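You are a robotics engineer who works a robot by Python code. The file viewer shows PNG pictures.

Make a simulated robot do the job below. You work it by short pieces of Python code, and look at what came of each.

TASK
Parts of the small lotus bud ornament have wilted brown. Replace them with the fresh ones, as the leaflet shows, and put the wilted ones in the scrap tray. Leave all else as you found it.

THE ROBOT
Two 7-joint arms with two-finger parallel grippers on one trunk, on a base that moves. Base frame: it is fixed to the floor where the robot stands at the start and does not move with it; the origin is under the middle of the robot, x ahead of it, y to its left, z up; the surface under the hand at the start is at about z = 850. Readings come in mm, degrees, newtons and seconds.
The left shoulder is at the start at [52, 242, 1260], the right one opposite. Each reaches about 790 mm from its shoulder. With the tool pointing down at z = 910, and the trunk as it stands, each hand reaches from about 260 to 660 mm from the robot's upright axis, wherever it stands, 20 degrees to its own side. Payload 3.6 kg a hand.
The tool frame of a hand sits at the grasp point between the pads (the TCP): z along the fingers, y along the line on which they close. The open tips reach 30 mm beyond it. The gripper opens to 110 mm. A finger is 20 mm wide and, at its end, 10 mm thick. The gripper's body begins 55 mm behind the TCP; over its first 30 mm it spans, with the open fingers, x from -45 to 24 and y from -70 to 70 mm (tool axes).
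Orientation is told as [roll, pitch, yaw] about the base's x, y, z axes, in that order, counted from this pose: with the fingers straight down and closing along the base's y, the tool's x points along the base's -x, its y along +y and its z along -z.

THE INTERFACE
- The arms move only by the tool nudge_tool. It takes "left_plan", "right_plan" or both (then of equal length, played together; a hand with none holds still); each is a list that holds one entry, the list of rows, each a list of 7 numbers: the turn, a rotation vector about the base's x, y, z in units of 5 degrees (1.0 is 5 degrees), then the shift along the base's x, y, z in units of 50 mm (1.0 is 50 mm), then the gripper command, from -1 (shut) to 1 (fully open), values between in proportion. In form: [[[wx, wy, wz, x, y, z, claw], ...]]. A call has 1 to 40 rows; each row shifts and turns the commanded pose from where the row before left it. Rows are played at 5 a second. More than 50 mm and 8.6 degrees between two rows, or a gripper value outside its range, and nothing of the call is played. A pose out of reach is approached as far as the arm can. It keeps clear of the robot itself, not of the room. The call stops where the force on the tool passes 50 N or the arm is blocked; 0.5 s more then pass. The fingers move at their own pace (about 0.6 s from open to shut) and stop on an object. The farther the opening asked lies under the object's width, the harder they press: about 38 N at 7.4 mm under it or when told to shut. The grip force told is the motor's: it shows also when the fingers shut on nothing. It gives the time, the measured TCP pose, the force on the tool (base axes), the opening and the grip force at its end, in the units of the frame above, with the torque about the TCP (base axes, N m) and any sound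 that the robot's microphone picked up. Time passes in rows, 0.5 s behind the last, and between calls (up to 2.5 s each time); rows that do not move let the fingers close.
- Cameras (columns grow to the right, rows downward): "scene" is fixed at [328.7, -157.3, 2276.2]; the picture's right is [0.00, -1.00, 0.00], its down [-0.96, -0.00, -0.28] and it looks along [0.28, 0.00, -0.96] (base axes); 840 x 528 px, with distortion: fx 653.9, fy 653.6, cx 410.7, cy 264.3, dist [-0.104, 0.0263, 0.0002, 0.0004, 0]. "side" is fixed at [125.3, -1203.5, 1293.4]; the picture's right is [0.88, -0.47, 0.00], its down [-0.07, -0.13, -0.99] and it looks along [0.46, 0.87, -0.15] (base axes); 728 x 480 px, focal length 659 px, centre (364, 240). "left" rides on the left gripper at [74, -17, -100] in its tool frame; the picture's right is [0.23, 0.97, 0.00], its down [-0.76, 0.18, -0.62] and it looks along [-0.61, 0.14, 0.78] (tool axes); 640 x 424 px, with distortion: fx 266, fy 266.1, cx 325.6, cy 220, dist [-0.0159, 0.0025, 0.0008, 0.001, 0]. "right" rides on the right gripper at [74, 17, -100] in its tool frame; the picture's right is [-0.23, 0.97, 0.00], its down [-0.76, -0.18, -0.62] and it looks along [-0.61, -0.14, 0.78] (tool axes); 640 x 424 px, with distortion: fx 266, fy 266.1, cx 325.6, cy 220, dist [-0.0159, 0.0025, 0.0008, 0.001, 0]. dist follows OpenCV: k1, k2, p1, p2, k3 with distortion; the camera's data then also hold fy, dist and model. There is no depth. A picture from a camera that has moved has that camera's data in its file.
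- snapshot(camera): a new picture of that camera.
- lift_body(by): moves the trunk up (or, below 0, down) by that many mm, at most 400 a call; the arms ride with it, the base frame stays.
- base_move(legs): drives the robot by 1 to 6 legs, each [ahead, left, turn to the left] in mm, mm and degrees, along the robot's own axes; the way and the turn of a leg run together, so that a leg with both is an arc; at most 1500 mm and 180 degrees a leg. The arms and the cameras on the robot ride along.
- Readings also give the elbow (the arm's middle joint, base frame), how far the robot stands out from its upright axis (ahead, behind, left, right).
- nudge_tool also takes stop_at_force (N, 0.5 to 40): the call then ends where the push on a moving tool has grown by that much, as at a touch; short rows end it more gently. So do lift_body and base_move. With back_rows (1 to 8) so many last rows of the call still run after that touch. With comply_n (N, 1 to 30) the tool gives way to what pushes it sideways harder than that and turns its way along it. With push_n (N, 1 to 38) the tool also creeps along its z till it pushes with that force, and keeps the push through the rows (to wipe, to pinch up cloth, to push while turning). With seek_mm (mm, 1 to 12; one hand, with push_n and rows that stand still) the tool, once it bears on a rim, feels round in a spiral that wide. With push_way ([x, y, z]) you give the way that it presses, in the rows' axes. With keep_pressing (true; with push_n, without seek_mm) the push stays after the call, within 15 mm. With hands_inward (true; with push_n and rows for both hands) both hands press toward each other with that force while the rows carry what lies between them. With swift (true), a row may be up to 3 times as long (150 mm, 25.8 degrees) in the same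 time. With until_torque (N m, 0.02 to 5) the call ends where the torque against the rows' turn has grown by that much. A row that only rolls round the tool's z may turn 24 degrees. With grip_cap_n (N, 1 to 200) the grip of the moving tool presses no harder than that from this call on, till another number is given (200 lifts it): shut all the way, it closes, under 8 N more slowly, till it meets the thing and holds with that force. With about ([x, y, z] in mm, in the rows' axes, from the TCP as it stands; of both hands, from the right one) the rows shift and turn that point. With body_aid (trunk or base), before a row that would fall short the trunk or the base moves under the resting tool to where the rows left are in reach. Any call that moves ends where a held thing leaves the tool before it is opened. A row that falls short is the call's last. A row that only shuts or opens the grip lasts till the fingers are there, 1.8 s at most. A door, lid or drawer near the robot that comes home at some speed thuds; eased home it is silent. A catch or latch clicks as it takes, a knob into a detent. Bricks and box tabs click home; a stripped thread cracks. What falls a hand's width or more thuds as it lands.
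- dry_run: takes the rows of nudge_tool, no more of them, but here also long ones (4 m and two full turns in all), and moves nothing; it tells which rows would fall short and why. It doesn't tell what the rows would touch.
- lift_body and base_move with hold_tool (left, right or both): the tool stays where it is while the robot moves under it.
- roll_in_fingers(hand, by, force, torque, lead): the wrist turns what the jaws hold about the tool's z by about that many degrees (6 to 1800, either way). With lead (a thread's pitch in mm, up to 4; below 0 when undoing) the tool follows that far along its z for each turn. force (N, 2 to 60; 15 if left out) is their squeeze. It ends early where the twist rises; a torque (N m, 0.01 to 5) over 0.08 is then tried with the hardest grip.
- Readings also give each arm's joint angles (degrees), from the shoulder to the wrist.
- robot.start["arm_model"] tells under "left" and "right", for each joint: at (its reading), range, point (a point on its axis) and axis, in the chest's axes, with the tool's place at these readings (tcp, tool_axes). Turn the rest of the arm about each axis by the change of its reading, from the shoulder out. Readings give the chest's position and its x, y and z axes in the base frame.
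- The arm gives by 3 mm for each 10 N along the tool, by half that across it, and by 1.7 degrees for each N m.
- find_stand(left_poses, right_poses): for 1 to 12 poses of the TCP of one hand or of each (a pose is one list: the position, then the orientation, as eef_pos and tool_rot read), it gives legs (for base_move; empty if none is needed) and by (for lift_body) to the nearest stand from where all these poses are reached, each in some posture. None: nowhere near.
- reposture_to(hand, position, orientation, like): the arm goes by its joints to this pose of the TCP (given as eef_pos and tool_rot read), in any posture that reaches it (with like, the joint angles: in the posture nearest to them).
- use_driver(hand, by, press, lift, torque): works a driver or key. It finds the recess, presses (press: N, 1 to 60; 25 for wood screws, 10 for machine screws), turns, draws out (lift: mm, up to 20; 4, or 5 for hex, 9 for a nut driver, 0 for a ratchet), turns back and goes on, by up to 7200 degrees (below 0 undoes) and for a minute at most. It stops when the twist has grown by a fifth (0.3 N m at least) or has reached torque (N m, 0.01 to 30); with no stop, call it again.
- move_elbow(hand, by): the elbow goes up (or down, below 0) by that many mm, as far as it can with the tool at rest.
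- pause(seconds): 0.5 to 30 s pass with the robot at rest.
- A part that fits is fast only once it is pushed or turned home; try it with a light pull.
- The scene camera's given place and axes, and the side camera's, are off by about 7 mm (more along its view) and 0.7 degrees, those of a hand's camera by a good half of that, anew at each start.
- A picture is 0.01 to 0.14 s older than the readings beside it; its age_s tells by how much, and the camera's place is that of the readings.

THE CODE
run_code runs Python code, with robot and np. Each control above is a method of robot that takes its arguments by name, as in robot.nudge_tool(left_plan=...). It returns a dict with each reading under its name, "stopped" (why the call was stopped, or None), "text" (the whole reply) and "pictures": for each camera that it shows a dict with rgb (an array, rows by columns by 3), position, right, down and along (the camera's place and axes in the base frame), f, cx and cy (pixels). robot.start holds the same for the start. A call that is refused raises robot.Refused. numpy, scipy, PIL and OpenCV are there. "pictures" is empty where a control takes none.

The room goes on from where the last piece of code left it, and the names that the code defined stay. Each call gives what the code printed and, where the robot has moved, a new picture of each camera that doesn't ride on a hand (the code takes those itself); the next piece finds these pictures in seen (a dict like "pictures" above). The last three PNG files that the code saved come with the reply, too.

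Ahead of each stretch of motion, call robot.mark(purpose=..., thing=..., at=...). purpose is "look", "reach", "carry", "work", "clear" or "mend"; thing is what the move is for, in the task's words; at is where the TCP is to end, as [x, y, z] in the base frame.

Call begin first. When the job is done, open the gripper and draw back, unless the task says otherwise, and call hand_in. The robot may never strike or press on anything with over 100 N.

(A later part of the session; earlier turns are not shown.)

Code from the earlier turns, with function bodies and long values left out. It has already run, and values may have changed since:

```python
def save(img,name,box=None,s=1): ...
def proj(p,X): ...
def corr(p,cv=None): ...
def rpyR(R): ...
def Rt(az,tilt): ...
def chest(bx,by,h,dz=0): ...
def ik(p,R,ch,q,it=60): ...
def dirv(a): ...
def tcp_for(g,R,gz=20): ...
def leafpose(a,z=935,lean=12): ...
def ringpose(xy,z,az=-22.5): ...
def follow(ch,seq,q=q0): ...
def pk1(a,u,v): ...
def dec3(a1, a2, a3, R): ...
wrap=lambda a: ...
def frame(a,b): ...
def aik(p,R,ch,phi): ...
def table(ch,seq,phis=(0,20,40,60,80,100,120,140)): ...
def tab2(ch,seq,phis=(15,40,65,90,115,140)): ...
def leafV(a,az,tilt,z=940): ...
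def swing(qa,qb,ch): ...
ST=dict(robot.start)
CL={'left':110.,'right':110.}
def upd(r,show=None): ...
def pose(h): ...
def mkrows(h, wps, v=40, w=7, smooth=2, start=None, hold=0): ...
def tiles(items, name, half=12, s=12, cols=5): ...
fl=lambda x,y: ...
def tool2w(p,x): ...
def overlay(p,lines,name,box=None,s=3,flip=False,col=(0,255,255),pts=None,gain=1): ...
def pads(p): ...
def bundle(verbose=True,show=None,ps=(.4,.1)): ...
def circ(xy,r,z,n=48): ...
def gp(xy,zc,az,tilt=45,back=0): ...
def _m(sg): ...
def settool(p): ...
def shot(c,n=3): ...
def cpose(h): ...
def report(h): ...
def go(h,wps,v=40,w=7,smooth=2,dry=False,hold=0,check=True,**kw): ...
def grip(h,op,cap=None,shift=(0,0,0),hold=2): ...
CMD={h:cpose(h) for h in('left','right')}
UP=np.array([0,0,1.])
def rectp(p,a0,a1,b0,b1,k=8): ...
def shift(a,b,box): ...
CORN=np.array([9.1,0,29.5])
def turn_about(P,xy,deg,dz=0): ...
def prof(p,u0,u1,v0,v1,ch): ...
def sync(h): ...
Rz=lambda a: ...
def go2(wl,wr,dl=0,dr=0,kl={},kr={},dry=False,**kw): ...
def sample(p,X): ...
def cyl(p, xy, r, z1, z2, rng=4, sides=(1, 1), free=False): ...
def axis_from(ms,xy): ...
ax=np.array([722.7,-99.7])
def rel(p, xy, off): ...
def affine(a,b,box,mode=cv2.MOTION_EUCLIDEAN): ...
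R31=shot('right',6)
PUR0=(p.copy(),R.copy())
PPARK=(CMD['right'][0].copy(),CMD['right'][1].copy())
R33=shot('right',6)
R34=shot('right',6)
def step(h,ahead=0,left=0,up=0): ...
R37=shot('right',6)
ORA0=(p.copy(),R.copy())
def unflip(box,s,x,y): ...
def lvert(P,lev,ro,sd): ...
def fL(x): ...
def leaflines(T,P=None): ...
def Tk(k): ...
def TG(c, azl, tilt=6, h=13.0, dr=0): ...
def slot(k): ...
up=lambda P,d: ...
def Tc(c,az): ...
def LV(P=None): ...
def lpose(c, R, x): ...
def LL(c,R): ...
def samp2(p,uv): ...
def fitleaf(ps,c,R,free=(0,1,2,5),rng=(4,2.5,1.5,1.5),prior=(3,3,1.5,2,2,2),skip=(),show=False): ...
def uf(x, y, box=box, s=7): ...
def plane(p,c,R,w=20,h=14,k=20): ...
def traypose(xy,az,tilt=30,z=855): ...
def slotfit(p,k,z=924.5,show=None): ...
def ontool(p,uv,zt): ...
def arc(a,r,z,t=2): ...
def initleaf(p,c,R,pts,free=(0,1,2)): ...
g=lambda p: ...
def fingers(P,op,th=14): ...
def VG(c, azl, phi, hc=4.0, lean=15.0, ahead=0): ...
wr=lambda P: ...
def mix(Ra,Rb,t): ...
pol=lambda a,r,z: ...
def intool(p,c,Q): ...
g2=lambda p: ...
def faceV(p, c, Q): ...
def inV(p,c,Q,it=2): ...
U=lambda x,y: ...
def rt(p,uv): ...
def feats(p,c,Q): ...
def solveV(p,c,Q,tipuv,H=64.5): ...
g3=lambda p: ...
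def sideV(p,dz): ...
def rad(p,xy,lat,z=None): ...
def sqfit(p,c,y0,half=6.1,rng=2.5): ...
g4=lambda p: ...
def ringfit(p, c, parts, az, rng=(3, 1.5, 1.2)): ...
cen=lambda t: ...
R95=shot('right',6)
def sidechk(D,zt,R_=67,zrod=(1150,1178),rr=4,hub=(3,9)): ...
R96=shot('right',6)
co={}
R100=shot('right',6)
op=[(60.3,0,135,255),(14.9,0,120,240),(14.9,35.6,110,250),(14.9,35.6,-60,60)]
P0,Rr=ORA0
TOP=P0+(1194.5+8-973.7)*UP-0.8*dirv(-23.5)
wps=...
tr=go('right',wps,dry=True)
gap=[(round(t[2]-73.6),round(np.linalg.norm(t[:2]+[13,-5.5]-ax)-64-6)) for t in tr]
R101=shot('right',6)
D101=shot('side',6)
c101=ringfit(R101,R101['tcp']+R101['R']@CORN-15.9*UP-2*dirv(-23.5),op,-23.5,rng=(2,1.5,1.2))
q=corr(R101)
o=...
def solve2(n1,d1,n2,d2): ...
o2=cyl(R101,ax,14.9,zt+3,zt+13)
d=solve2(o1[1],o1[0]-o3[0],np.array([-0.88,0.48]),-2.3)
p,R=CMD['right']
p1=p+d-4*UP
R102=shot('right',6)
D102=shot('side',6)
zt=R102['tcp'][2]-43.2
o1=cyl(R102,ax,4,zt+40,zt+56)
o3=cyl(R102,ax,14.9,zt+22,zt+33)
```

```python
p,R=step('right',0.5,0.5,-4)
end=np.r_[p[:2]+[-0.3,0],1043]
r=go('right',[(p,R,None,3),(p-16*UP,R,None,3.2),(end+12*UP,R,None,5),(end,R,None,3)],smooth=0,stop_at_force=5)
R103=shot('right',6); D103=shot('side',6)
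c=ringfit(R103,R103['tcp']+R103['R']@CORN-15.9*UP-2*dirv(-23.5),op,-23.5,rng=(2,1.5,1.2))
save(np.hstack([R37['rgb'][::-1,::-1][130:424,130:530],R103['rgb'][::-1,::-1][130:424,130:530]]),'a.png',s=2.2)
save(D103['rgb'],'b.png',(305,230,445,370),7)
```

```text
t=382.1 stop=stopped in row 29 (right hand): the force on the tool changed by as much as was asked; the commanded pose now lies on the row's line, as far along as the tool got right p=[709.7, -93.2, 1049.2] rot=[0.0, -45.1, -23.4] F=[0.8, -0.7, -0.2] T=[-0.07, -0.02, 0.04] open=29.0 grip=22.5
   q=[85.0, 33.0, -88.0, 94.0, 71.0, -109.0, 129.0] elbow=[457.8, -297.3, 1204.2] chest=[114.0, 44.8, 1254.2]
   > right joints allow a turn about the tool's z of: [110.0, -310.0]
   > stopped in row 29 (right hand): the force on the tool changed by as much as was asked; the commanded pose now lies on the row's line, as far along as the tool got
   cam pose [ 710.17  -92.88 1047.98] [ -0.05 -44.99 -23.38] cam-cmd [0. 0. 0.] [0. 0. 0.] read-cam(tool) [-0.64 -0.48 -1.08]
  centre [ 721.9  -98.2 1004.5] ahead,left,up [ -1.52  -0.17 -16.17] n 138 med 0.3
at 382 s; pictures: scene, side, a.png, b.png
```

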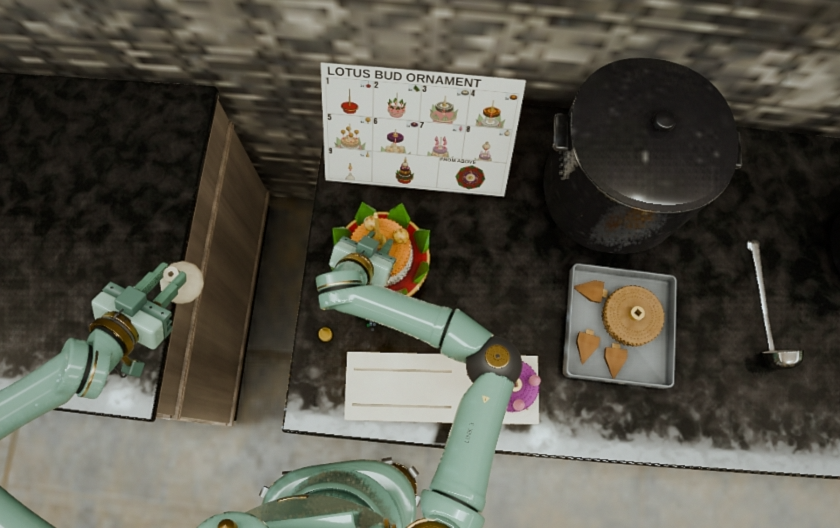

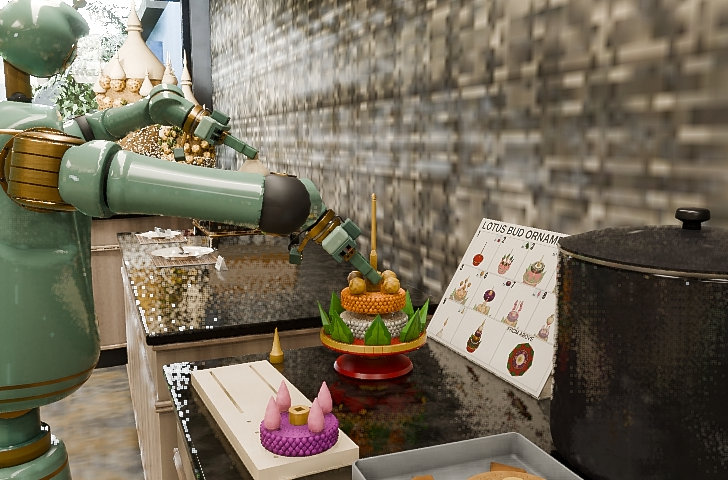

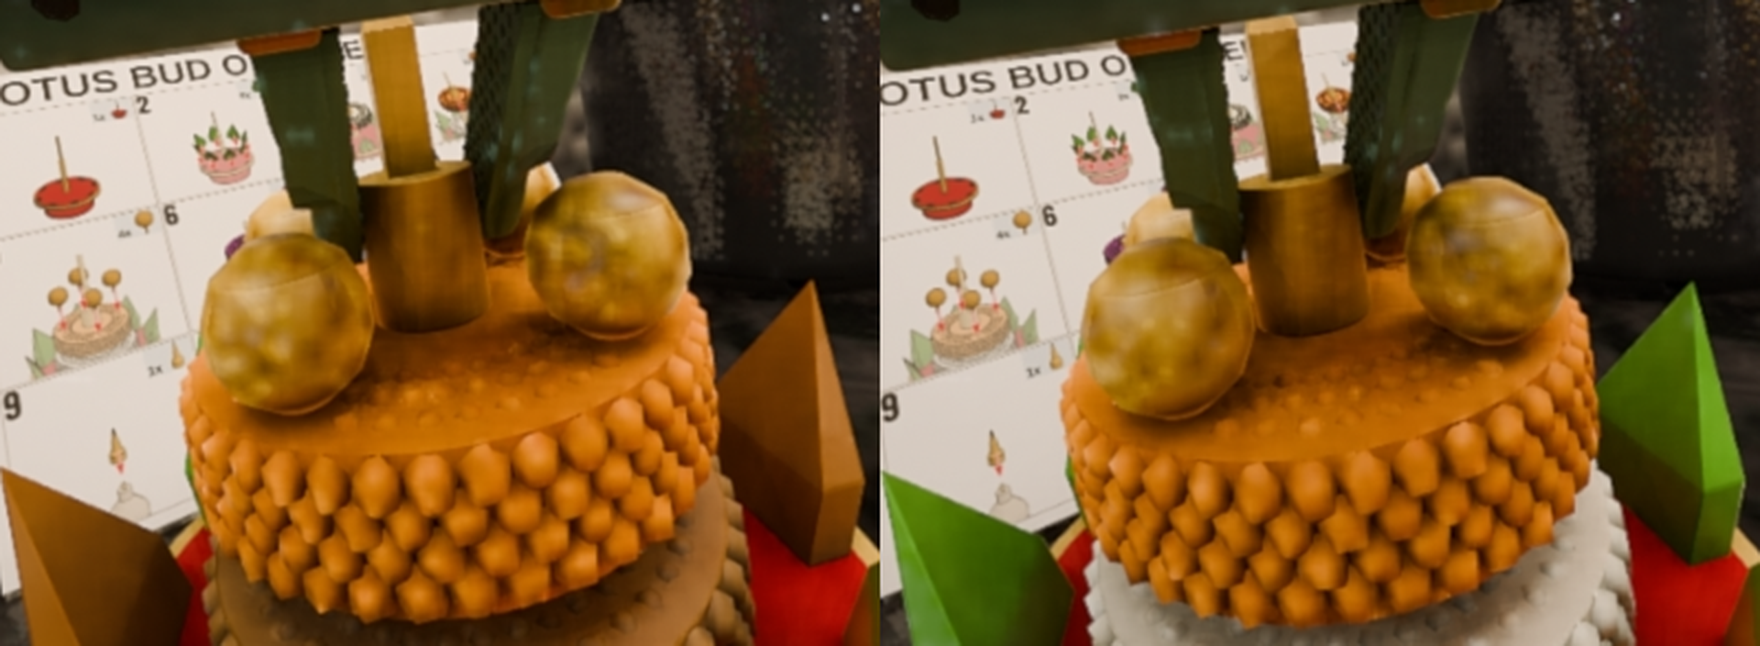

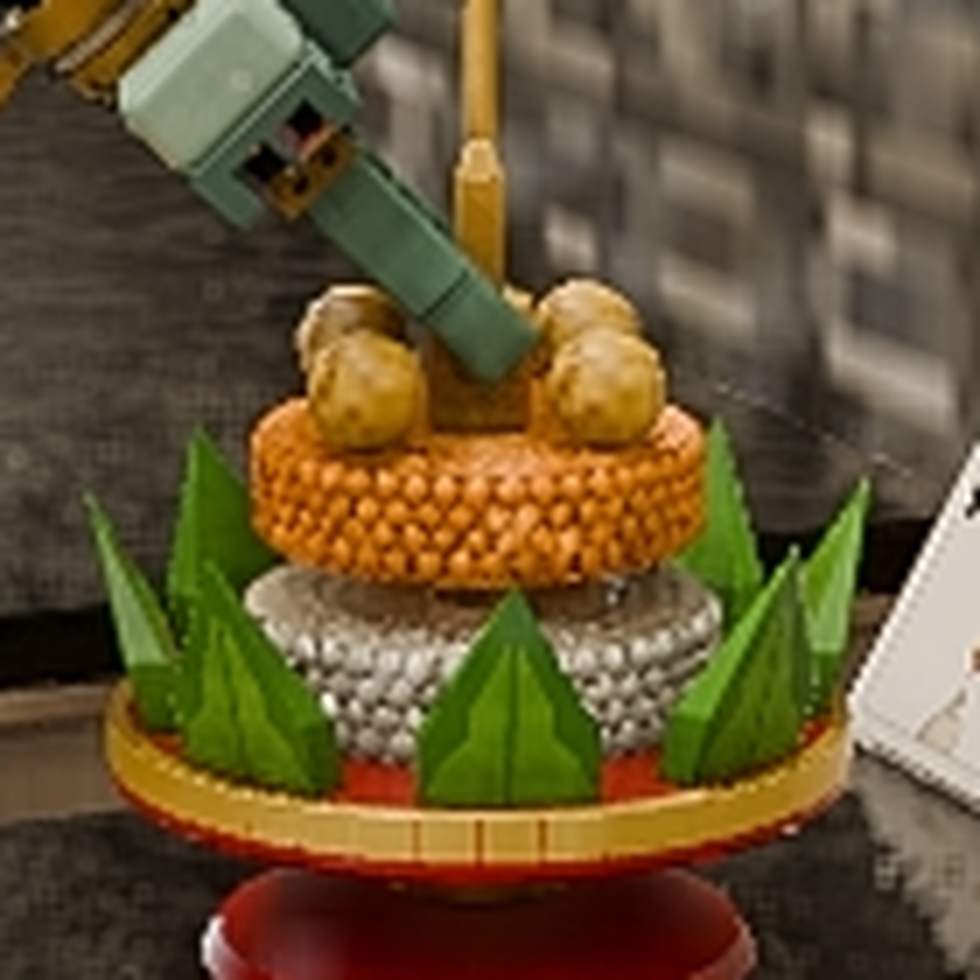

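```python
sync('right'); p,R=CMD['right']; P,Q=PPARK
wps=[(p-25*R[:,2]+2*UP,R,38,15),(p-60*R[:,2]+6*UP,R,38,28),(np.array([645,-150,1105]),Rt(-19,45),36,42),(np.array([560,-345,1050]),Rt(0,45),34,45),(np.array([470,-382,1008]),Q,34,38),(P+np.array([3,0,62]),Q,34,22),(P+30*UP,Q,34,13)]
CL['right']=38; go('right',wps,dry=True); CL['right']=0
print(R33['tcp'],R33['open'],R34['tcp'],R34['open'],R31['tcp'],R31['open'])
save(np.hstack([g4(R33),g4(R34)]),'a.png',s=2.8)
```

```text
DRY 19 every row is in reach
[ 438.   -379.06  930.26] 28.9 [ 439.15 -380.01  931.35] 34.2 [ 708.07  -92.85 1098.61] 28.9
at 382 s; pictures: scene, side, a.png
```

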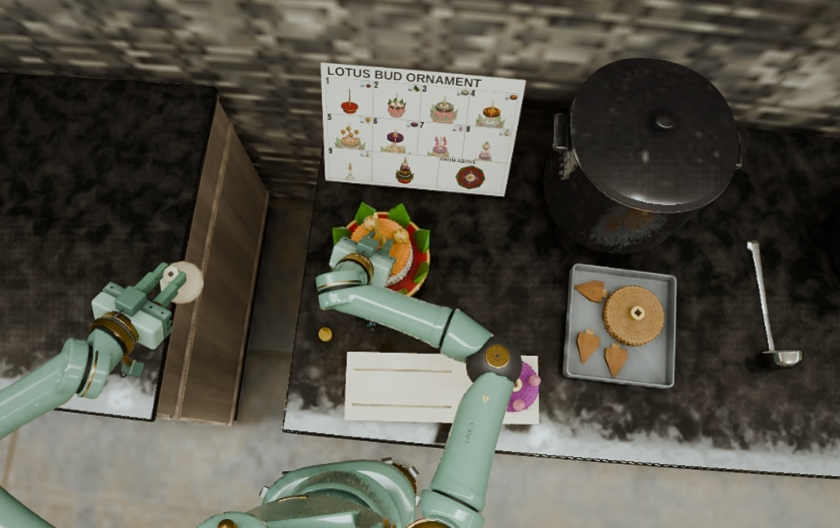

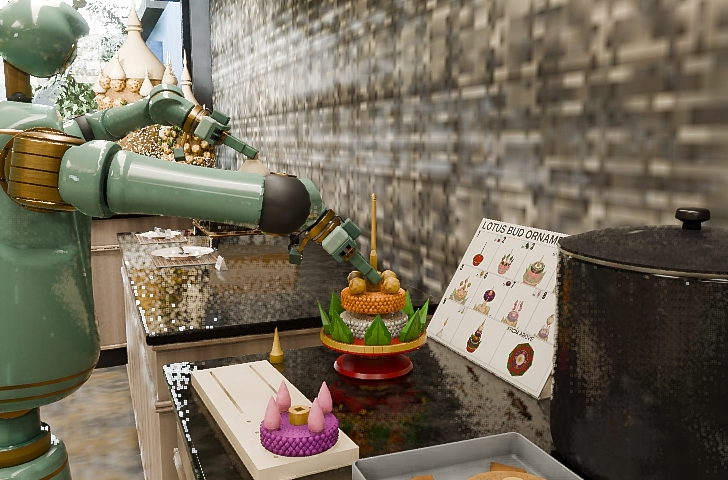

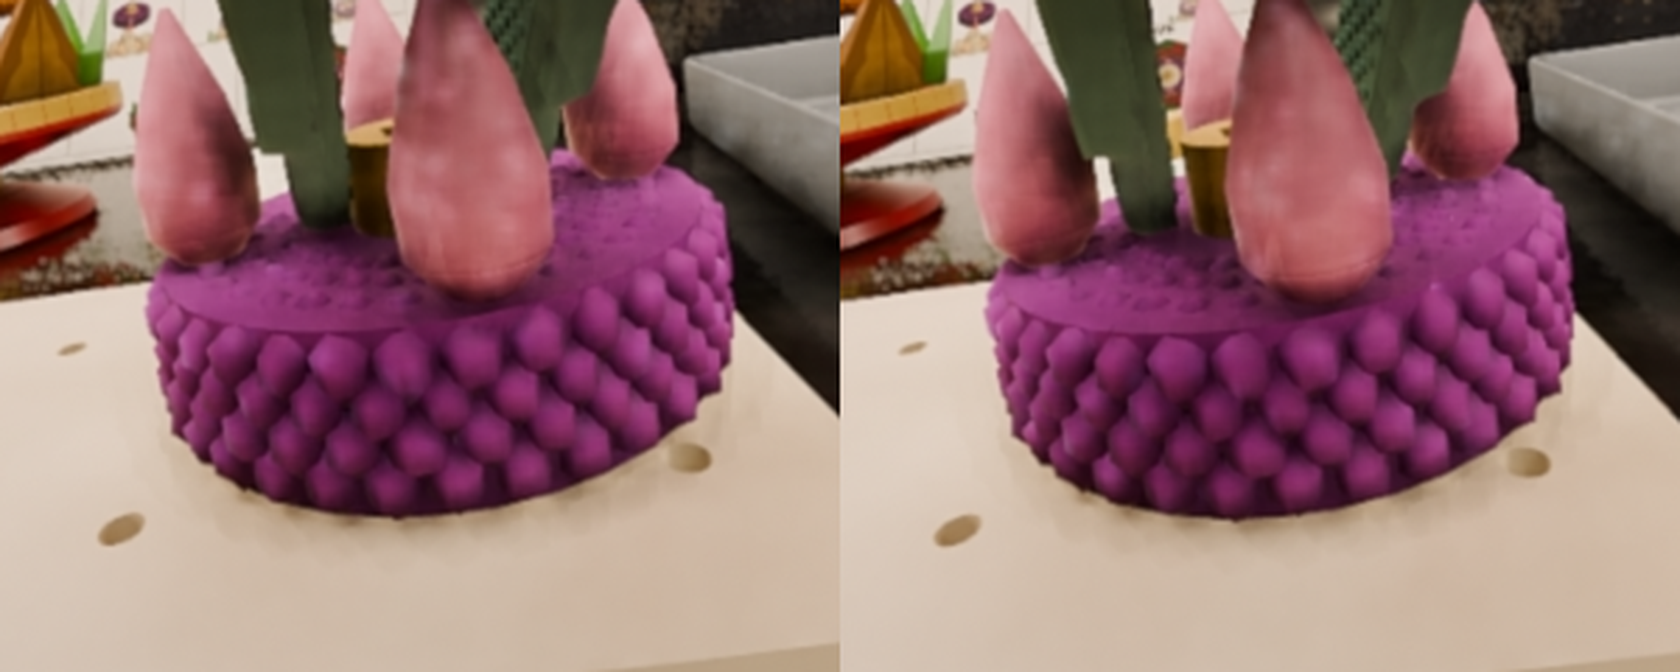

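```python
robot.mark(purpose='clear',thing='orange ring',at=(p-60*R[:,2]).tolist())
grip('right',38,hold=0)
robot.mark(purpose='reach',thing='purple ring',at=P.tolist())
r=go('right',wps)
R104=shot('right',6)
pp=[(53.5,0,125,255),(53.5,0,-75,-55),(14.9,0,100,165),(14.9,18,60,165)]
cp={}
for n_,p_,dz in (('31',R31,0),('33',R33,0),('34',R34,0),('104',R104,-30)):
    az=rpyR(p_['R'])[2]; print(n_,end=''); cp[n_]=ringfit(p_,p_['tcp']+p_['R']@CORN+(dz-2)*UP-2*dirv(az),pp,az,rng=(5,3,1.5,1.2))
overlay(R104,[circ(cp['104'][:2],r_,cp['104'][2]+dz) for r_,dz in((53.5,0),(14.9,0),(14.9,18))],'a.png',(170,20,470,250),4,flip=True,gain=1.3)
overlay(R33,[circ(cp['33'][:2],r_,cp['33'][2]+dz) for r_,dz in((53.5,0),(14.9,0),(14.9,18))],'b.png',(170,60,470,250),4,flip=True,gain=1.3)
```

```text
t=382.7 stop=None right p=[709.3, -93.0, 1049.5] rot=[0.0, -45.0, -23.4] F=[0.1, -0.6, 0.5] T=[0.03, -0.01, -0.02] open=37.7 grip=0.0
   q=[85.0, 33.0, -88.0, 94.0, 71.0, -109.0, 129.0] elbow=[457.8, -297.3, 1204.2] chest=[113.9, 44.9, 1254.3]
   > right joints allow a turn about the tool's z of: [110.0, -310.0]
   cam pose [ 709.76  -92.68 1048.33] [ -0.08 -44.96 -23.36] cam-cmd [-0.18  0.36 -0.27] [-0.    0.09 -0.01] read-cam(tool) [-0.62 -0.47 -1.04]
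t=386.9 stop=None right p=[438.1, -379.7, 959.8] rot=[-0.5, -45.1, 9.7] F=[-0.4, -0.1, 0.9] T=[-0.01, 0.01, 0.03] open=35.0 grip=0.1
   q=[84.0, 117.0, -120.0, 132.0, 22.0, -23.0, 66.0] elbow=[86.8, -495.7, 1261.6] chest=[113.7, 44.7, 1253.9]
   > right joints allow a turn about the tool's z of: [160.0, -360.0]
   cam pose [ 438.16 -379.83  959.86] [ -0.34 -45.23   9.62] cam-cmd [ 0.36 -0.1  -0.67] [ 0.01 -0.13 -0.34] read-cam(tool) [0.07 0.14 0.02]
31  centre [ 723.3 -101.  1069.2] ahead,left,up [ 2.53 -1.21 -2.27] n 87 med 0.24
33  centre [ 456.  -377.4  900.5] ahead,left,up [ 3.58 -1.32 -2.53] n 93 med 0.22
34  centre [ 456.8 -377.8  901.5] ahead,left,up [ 3.3  -0.87 -2.59] n 91 med 0.21
104  centre [ 449.3 -378.4  899.9] ahead,left,up [ -3.28  -0.23 -32.7 ] n 67 med 0.45
at 387 s; pictures: scene, side, a.png, b.png
```

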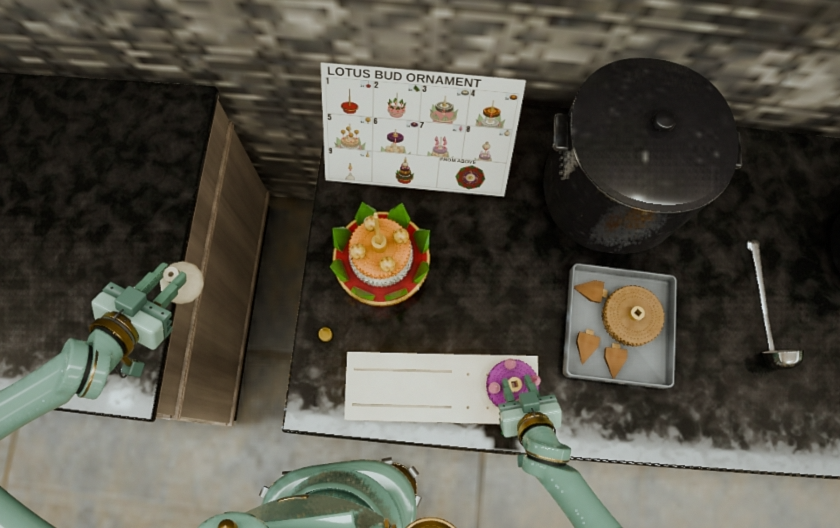

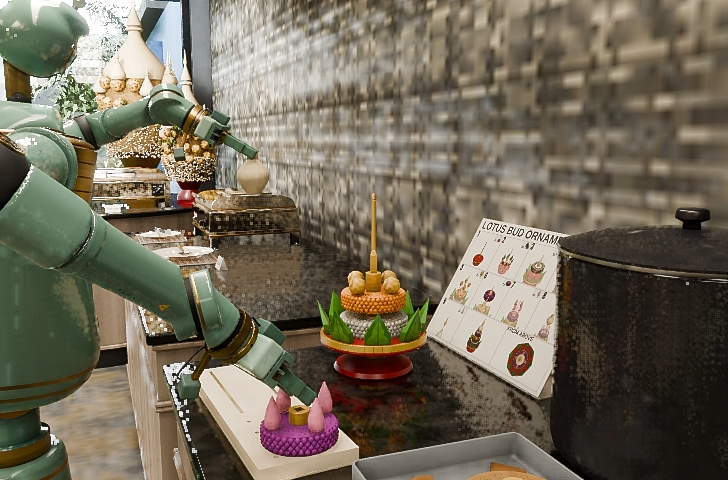

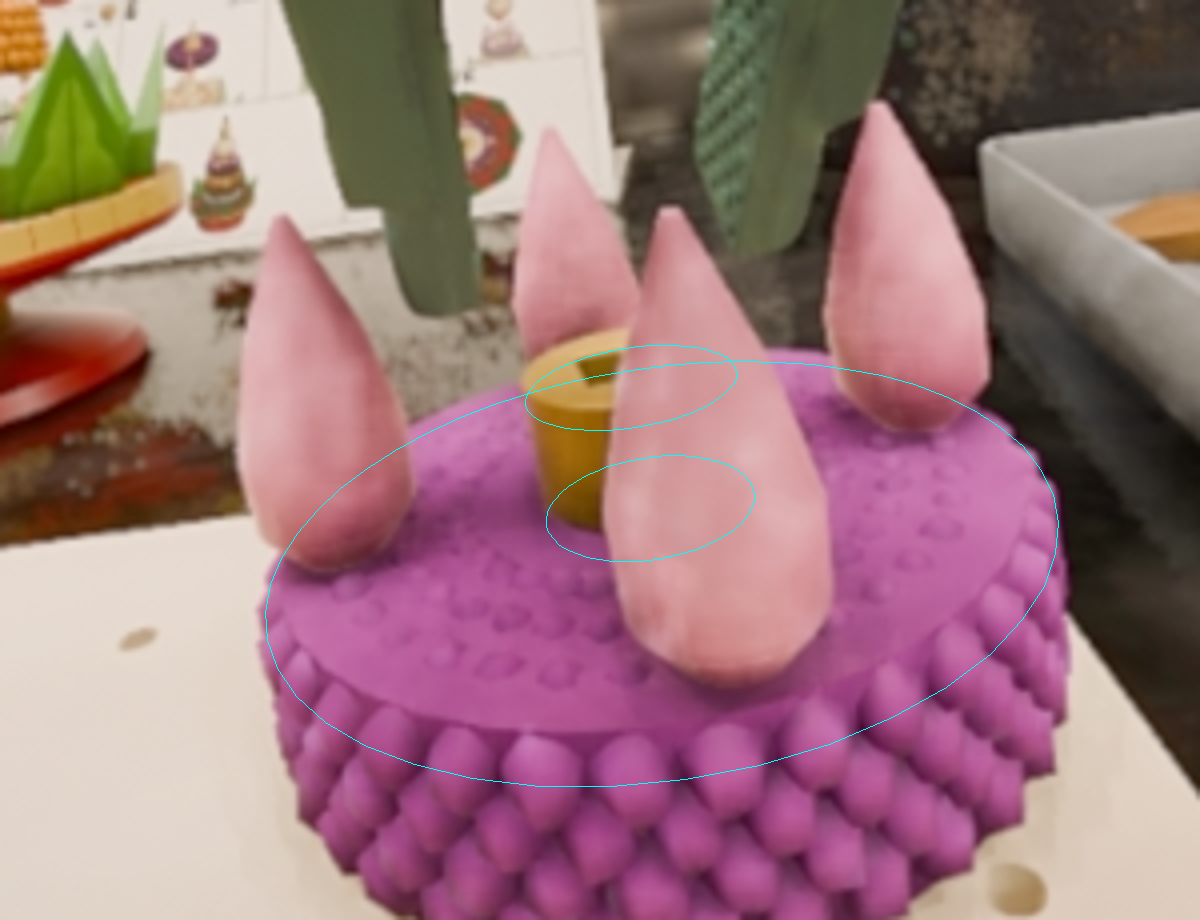

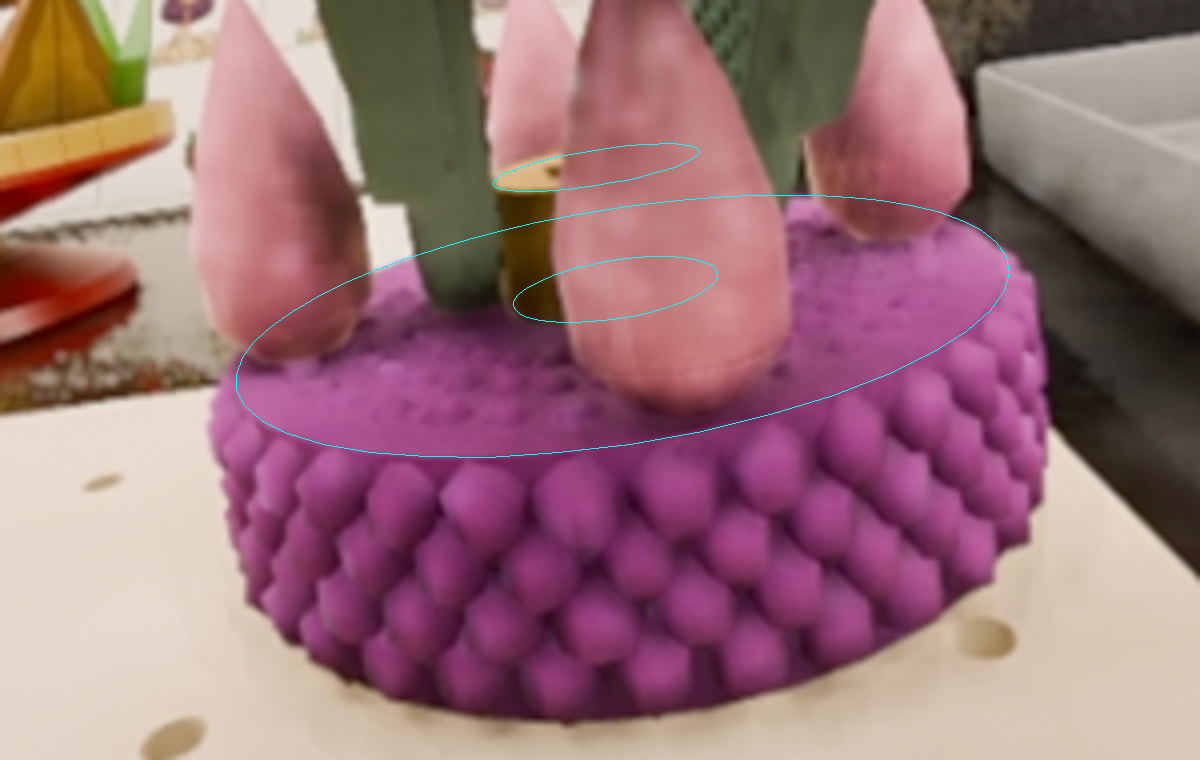

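```python
PXY=(P+Q@CORN)[:2]+1.0*dirv(10)[:2]
def buds(p,xy,az,zt):
    A=[];b=[]
    for a in (180,90,-90):
        c=np.array(xy)+42.5*dirv(az+a)[:2]; o=cyl(p,c,8,zt+27,zt+31,rng=4); A.append(o[1]); b.append(o[0]); print('    ',a,round(o[0],2),round(o[2],1),end='')
    d=np.linalg.lstsq(np.array(A),np.array(b),rcond=None)[0]; c=np.r_[xy+d,0]-(p['tcp']+p['R']@CORN); print('  ahead,left',np.round((Rz(az).T@c)[:2],2),'corner z',round(-c[2],1)); return xy+d
for p_ in (R33,R34,R104): buds(p_,PXY,9.7,901.3)
buds(R31,np.array(ax),-23.8,1069)
pp=[(54.5,0,125,255),(54.5,0,-75,-55),(14.9,18,60,165)]
for n_,p_,dz in (('31',R31,0),('33',R33,0),('34',R34,0),('104',R104,-29.5)):
    az=rpyR(p_['R'])[2]; print(n_,end=''); cp[n_]=ringfit(p_,p_['tcp']+p_['R']@CORN+(dz-2.3)*UP+3.5*dirv(az)-1*dirv(az+90),pp,az,rng=(2.5,1.5,1.2))
```

```text
180 -0.3 8.5     90 -2.7 8.2     -90 -0.5 8.8  ahead,left [ 4.8  -2.48] corner z 903.0
     180 -0.75 8.8     90 0.6 8.5     -90 -0.8 8.9  ahead,left [-2.96  0.43] corner z 904.1
     180 -0.95 8.8     90 0.1 8.7     -90 -1.1 8.8  ahead,left [-1.73 -0.04] corner z 932.6
     180 0.25 8.8     90 -3.75 7.4     -90 -2.0 8.3  ahead,left [ 5.3  -2.75] corner z 1071.4
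31  centre [ 724.4 -101.8 1069. ] ahead,left,up [ 3.87 -1.52 -2.43] n 78 med 0.19
33  centre [ 458.1 -377.4  900. ] ahead,left,up [ 5.59 -1.63 -2.94] n 81 med 0.19
34  centre [ 458.7 -377.6  901.1] ahead,left,up [ 5.22 -1.06 -2.97] n 78 med 0.16
104  centre [ 460.1 -377.8  898.4] ahead,left,up [  7.46  -1.49 -34.26] n 75 med 0.13
at 387 s; pictures: none, as the robot has not moved
```

```python
print(rpyR(R33['R']),rpyR(R34['R']),rpyR(R31['R']),rpyR(PUR0[1]))
p,R=CMD['right']
r=go('right',[(p-29.0*UP+np.array([0.1,-0.1,0]),R,34)],v=5,smooth=0,stop_at_force=2.5)
R105=shot('right',6)
for n_,p_ in (('105',R105),):
    az=rpyR(p_['R'])[2]; cp[n_]=ringfit(p_,p_['tcp']+p_['R']@CORN-2.9*UP+5*dirv(az)-1.3*dirv(az+90),pp,az,rng=(2.5,1.5,1.2))
for ref in (R34,R33,R31): print(affine(ref,R105,(250,80,330,125)),affine(ref,R105,(330,80,400,125)),affine(ref,R105,(370,150,430,240)))
save(np.hstack([g4(R34),g4(R105)]),'a.png',s=2.8)
```

```text
[ -0.35 -45.09   9.88] [ -0.29 -45.09  10.41] [ -0.32 -45.44 -23.55] [  0.  -45.  -23.5]
t=388.7 stop=None right p=[437.8, -380.3, 932.0] rot=[-0.4, -45.1, 10.1] F=[0.0, -0.2, -0.6] T=[0.01, -0.03, 0.02] open=35.0 grip=0.1
   q=[91.0, 115.0, -131.0, 129.0, 16.0, -22.0, 68.0] elbow=[93.0, -497.3, 1239.5] chest=[113.7, 44.7, 1253.9]
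   > right joints allow a turn about the tool's z of: [160.0, -360.0]
   cam pose [ 437.26 -379.86  931.44] [ -0.33 -45.04  10.15] cam-cmd [-0.64 -0.03 -0.09] [-0.01  0.06  0.2 ] read-cam(tool) [-0.71 -0.53 -0.07]
  centre [ 457.9 -377.5  899.4] ahead,left,up [ 6.29 -1.11 -4.75] n 82 med 0.11
(array([-1.6 , -2.15]), 0.1, 0.952) (array([-2.61, -2.88]), 0.28, 0.938) (array([-0.63, -1.23]), -1.16, 0.96)
(array([-1.14, -2.85]), 0.3, 0.963) (array([-2.27, -3.39]), 0.54, 0.932) (array([ 1.43, -0.51]), -6.67, 0.786)
(array([-2.65, -2.13]), -1.42, 0.777) (array([-2.03, -3.96]), 0.76, 0.887) (array([ 1.43, -2.73]), -8.87, 0.793)
at 389 s; pictures: scene, side, a.png
```

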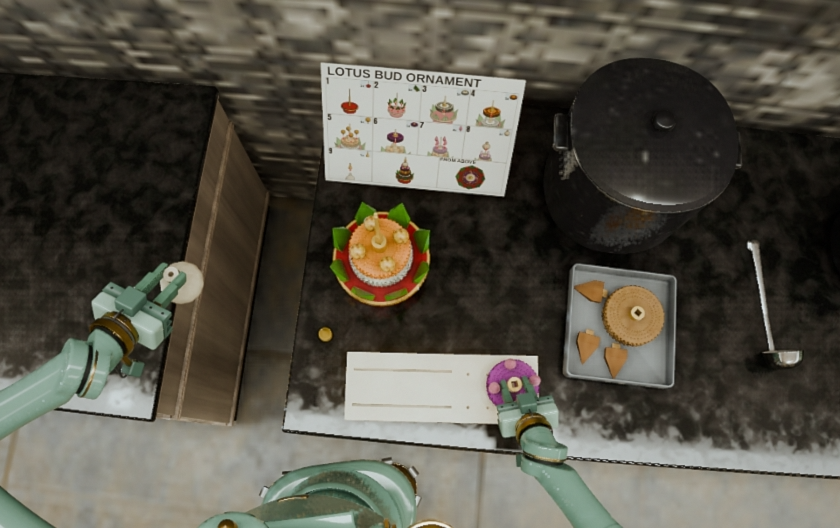

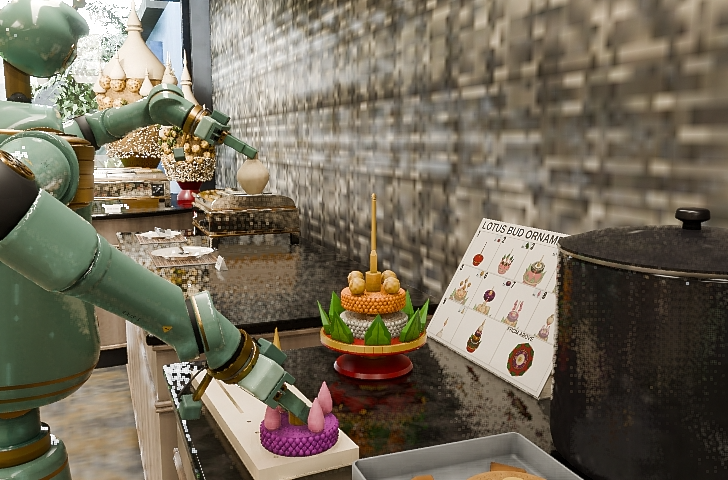

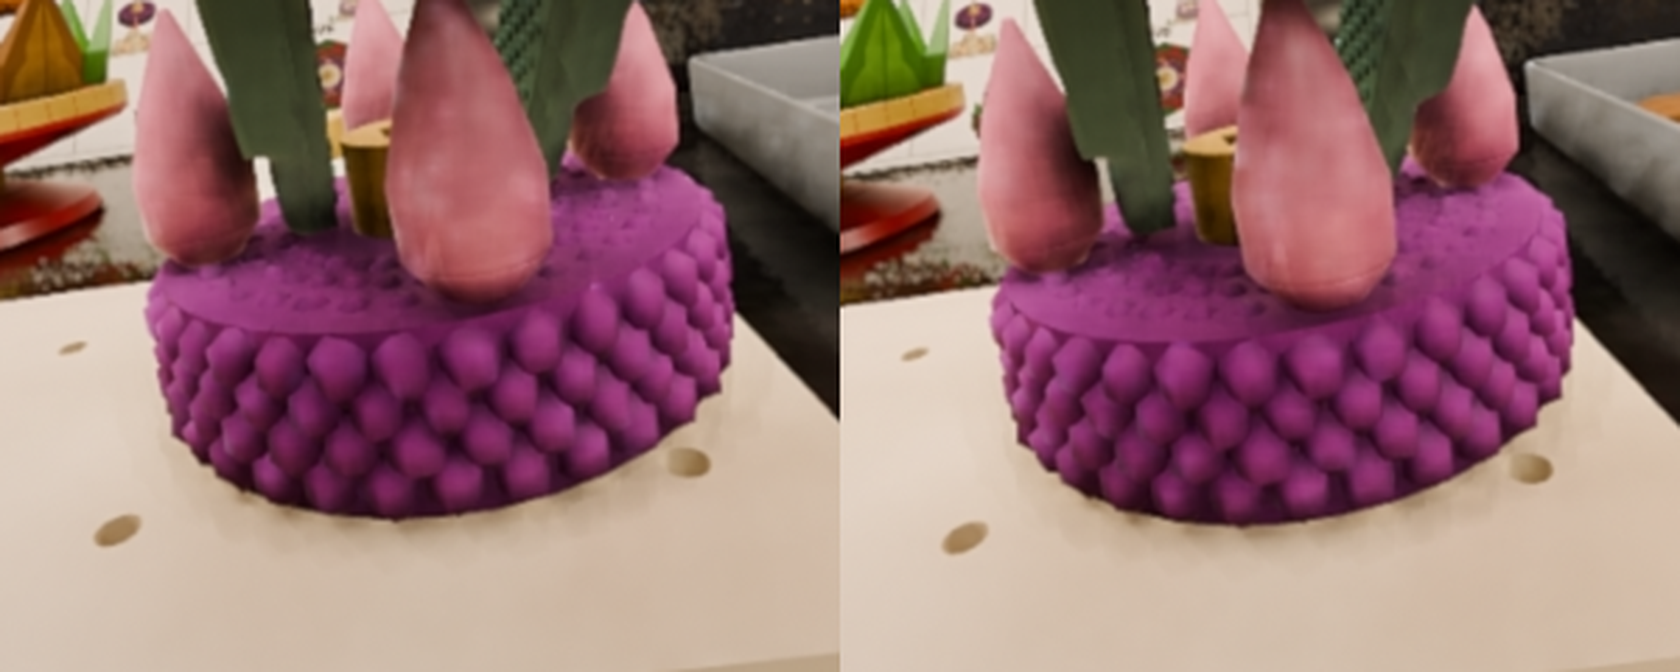

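```python
r=grip('right',0,cap=24,shift=1.0*dirv(10)-0.3*dirv(100)-1.6*UP,hold=2)
assert 27<ST['right_opening']<31
R106=shot('right',6)
ringfit(R106,R106['tcp']+R106['R']@CORN-2.9*UP+5*dirv(10)-1.3*dirv(100),pp,rpyR(R106['R'])[2],rng=(2.5,1.5,1.2))
p,R=CMD['right']; P0,Rr=PUR0
TOP=P0+(1194.5+8.5-1039.3)*UP+np.array([-0.8,0,0])
wps=[(p+25*UP,R,None,12),(p+np.array([22,0,62]),R,None,30),(np.array([560,-355,1065]),Rt(0,45),None,45),(np.array([655,-222,1268]),Rt(-18,45),None,45),(TOP+np.array([-8,-22,22]),Rr,None,35),(TOP+14*UP,Rr,None,18),(TOP,Rr,None,9)]
tr=go('right',wps,dry=True)
gap=[(round(t[2]-59),round(np.linalg.norm(t[:2]+[14,-5.5]-ax)-58-6)) for t in tr]; print(gap)
assert all(z>1203 or g_>15 for z,g_ in gap[:-2])
robot.mark(purpose='carry',thing='purple ring',at=P0.tolist())
r=go('right',wps)
R107=shot('right',6); D107=shot('side',6)
zt=R107['tcp'][2]-29.8
ringfit(R107,R107['tcp']+R107['R']@CORN-2.9*UP+5*dirv(-23.5)-1.3*dirv(66.5),pp,rpyR(R107['R'])[2],rng=(2.5,1.5,1.2))
o=cyl(R107,ax,4,1120,1140); print(o,rel(R107,ax,o))
sidechk(D107,zt,R_=57.5)
save(R107['rgb'][::-1,::-1],'a.png',s=1.5)
save(D107['rgb'],'b.png',(315,130,435,230),10)
```

```text
t=390.0 stop=None right p=[439.0, -379.8, 931.3] rot=[-0.3, -45.3, 10.1] F=[-1.3, -0.3, 1.2] T=[0.02, 0.14, -0.02] open=28.8 grip=21.8
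   q=[92.0, 115.0, -131.0, 128.0, 15.0, -22.0, 69.0] elbow=[95.7, -496.4, 1240.1] chest=[114.6, 44.8, 1253.8]
   > right joints allow a turn about the tool's z of: [160.0, -360.0]
   cam pose [ 438.09 -380.65  930.84] [ -0.31 -45.13  10.09] cam-cmd [-0.84 -0.7   0.91] [ 0.02 -0.03  0.16] read-cam(tool) [-1.06  0.68  0.41]
  centre [ 458.4 -378.7  899.8] ahead,left,up [ 5.9  -1.44 -3.73] n 85 med 0.21
DRY 21 every row is in reach
[(874, 329), (883, 329), (897, 327), (917, 319), (942, 301), (967, 276), (993, 249), (1023, 223), (1056, 196), (1090, 169), (1124, 142), (1158, 115), (1189, 88), (1209, 58), (1216, 25), (1220, -9), (1222, -37), (1219, -56), (1211, -63), (1205, -63), (1203, -63)]
t=394.5 stop=None right p=[709.4, -93.5, 1262.0] rot=[0.0, -45.0, -23.3] F=[-0.6, 0.5, -1.4] T=[0.0, 0.0, -0.03] open=28.8 grip=21.4
   q=[107.0, 31.0, -81.0, 89.0, 100.0, -128.0, 126.0] elbow=[456.9, -288.7, 1316.6] chest=[113.1, 43.7, 1254.7]
   > right joints allow a turn about the tool's z of: [50.0, -300.0]
   cam pose [ 709.04  -92.95 1262.62] [ -0.04 -44.96 -23.32] cam-cmd [-0.19  1.    0.83] [-0.01  0.04  0.15] read-cam(tool) [ 0.05 -0.36  0.83]
  centre [ 727.4 -102.3 1231.6] ahead,left,up [ 6.16 -1.32 -3.74] n 78 med 0.17
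(np.float64(1.4999999999999547), array([0.53, 0.85]), np.float64(3.798599171042634)) (np.float64(1.03), np.float64(0.72), np.float64(1235.3))
side: n [-0.88  0.48] rod -0.3 3.9 hub -1.85 14.75 ring 1.85 57.39
at 395 s; pictures: scene, side, a.png, b.png
```

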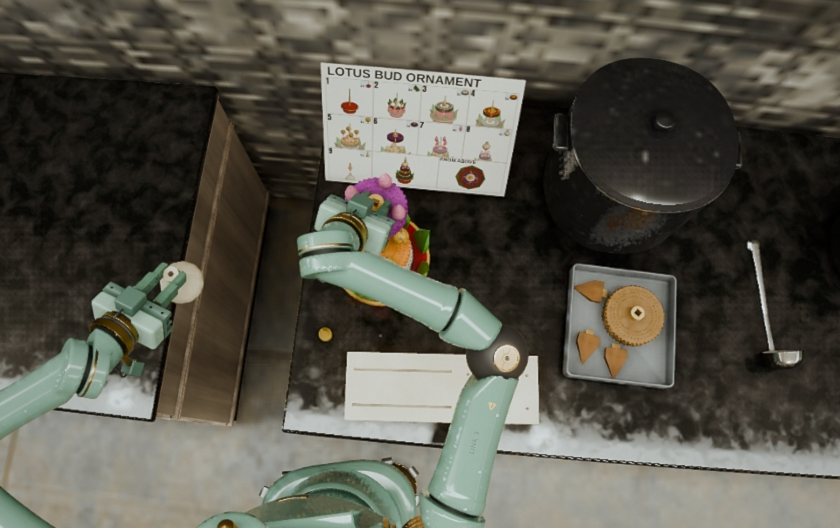

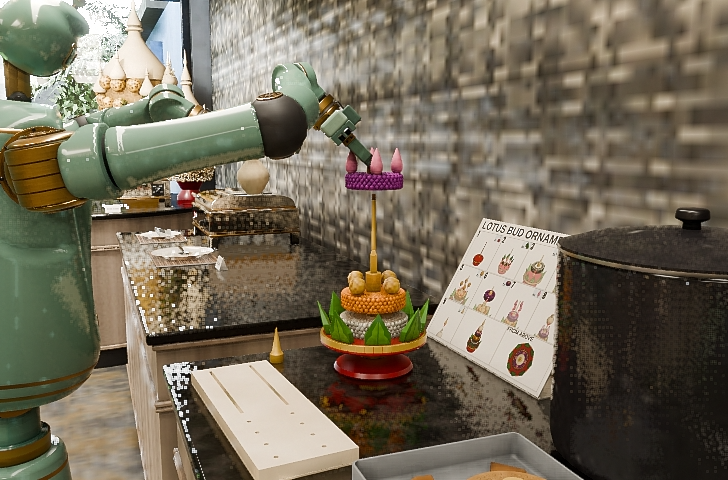

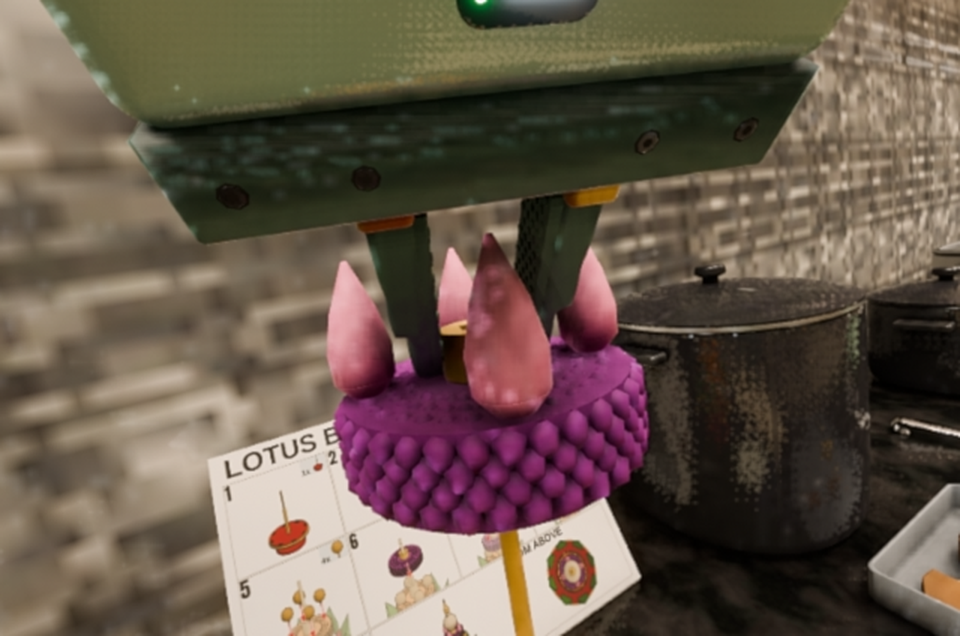

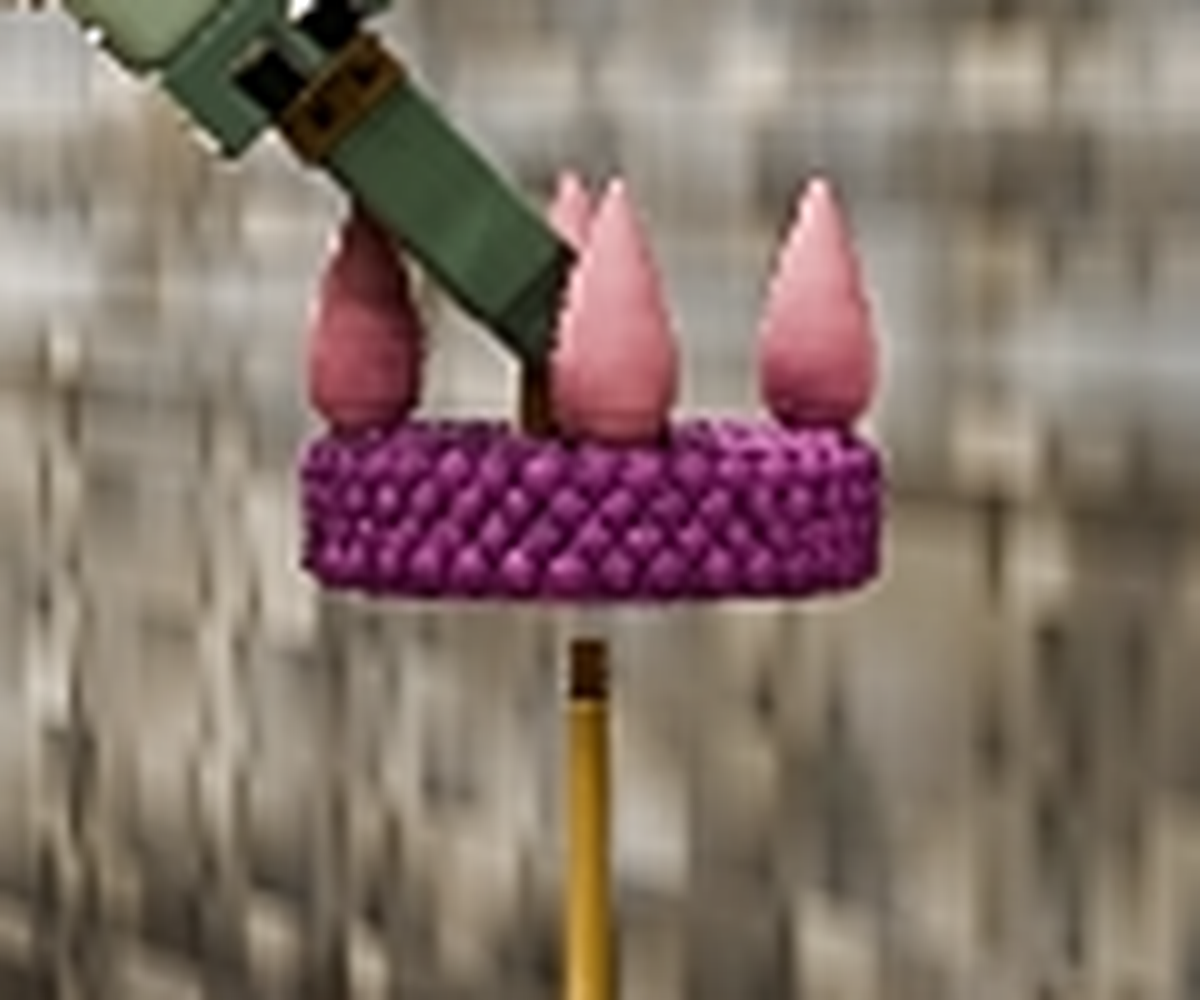

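```python
p1,R=step('right',-0.7,0.6,-4)
robot.mark(purpose='work',thing='purple ring',at=P0.tolist())
r=go('right',[(p1,R,None,2.5),(p1-12*UP,R,None,3),(p1-108*UP,R,None,5)],smooth=0,stop_at_force=3)
R108=shot('right',6); D108=shot('side',6)
zt=R108['tcp'][2]-30.5
o=cyl(R108,ax,4,zt+48,zt+60); print(o,rel(R108,ax,o))
o=cyl(R96,ax,4,1123+48,1123+60); print('white ref',o,rel(R96,ax,o))
save(np.hstack([R96['rgb'][::-1,::-1][120:280,260:390],R108['rgb'][::-1,::-1][120:280,260:390]]),'a.png',s=6)
save(D108['rgb'],'b.png',(315,180,435,300),8)
```

```text
t=400.0 stop=None right p=[708.4, -94.3, 1149.8] rot=[0.1, -45.0, -23.4] F=[-0.2, -0.2, -1.5] T=[-0.01, 0.04, -0.01] open=28.8 grip=22.1
   q=[95.0, 34.0, -84.0, 96.0, 85.0, -119.0, 129.0] elbow=[462.6, -299.7, 1255.8] chest=[113.0, 43.6, 1254.7]
   > right joints allow a turn about the tool's z of: [40.0, -300.0]
   cam pose [ 708.27  -93.83 1149.77] [ -0.02 -45.04 -23.33] cam-cmd [-0.55 -0.72 -0.02] [-0.02 -0.03  0.16] read-cam(tool) [-0.23 -0.38  0.19]
(np.float64(-0.15000000000003855), array([0.52, 0.85]), np.float64(4.048511119609782)) (np.float64(1.11), np.float64(0.19), np.float64(1122.5))
white ref (np.float64(1.1499999999999568), array([0.54, 0.84]), np.float64(4.048500562922549)) (np.float64(0.59), np.float64(-0.87), np.float64(1124.7))
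at 400 s; pictures: scene, side, a.png, b.png
```

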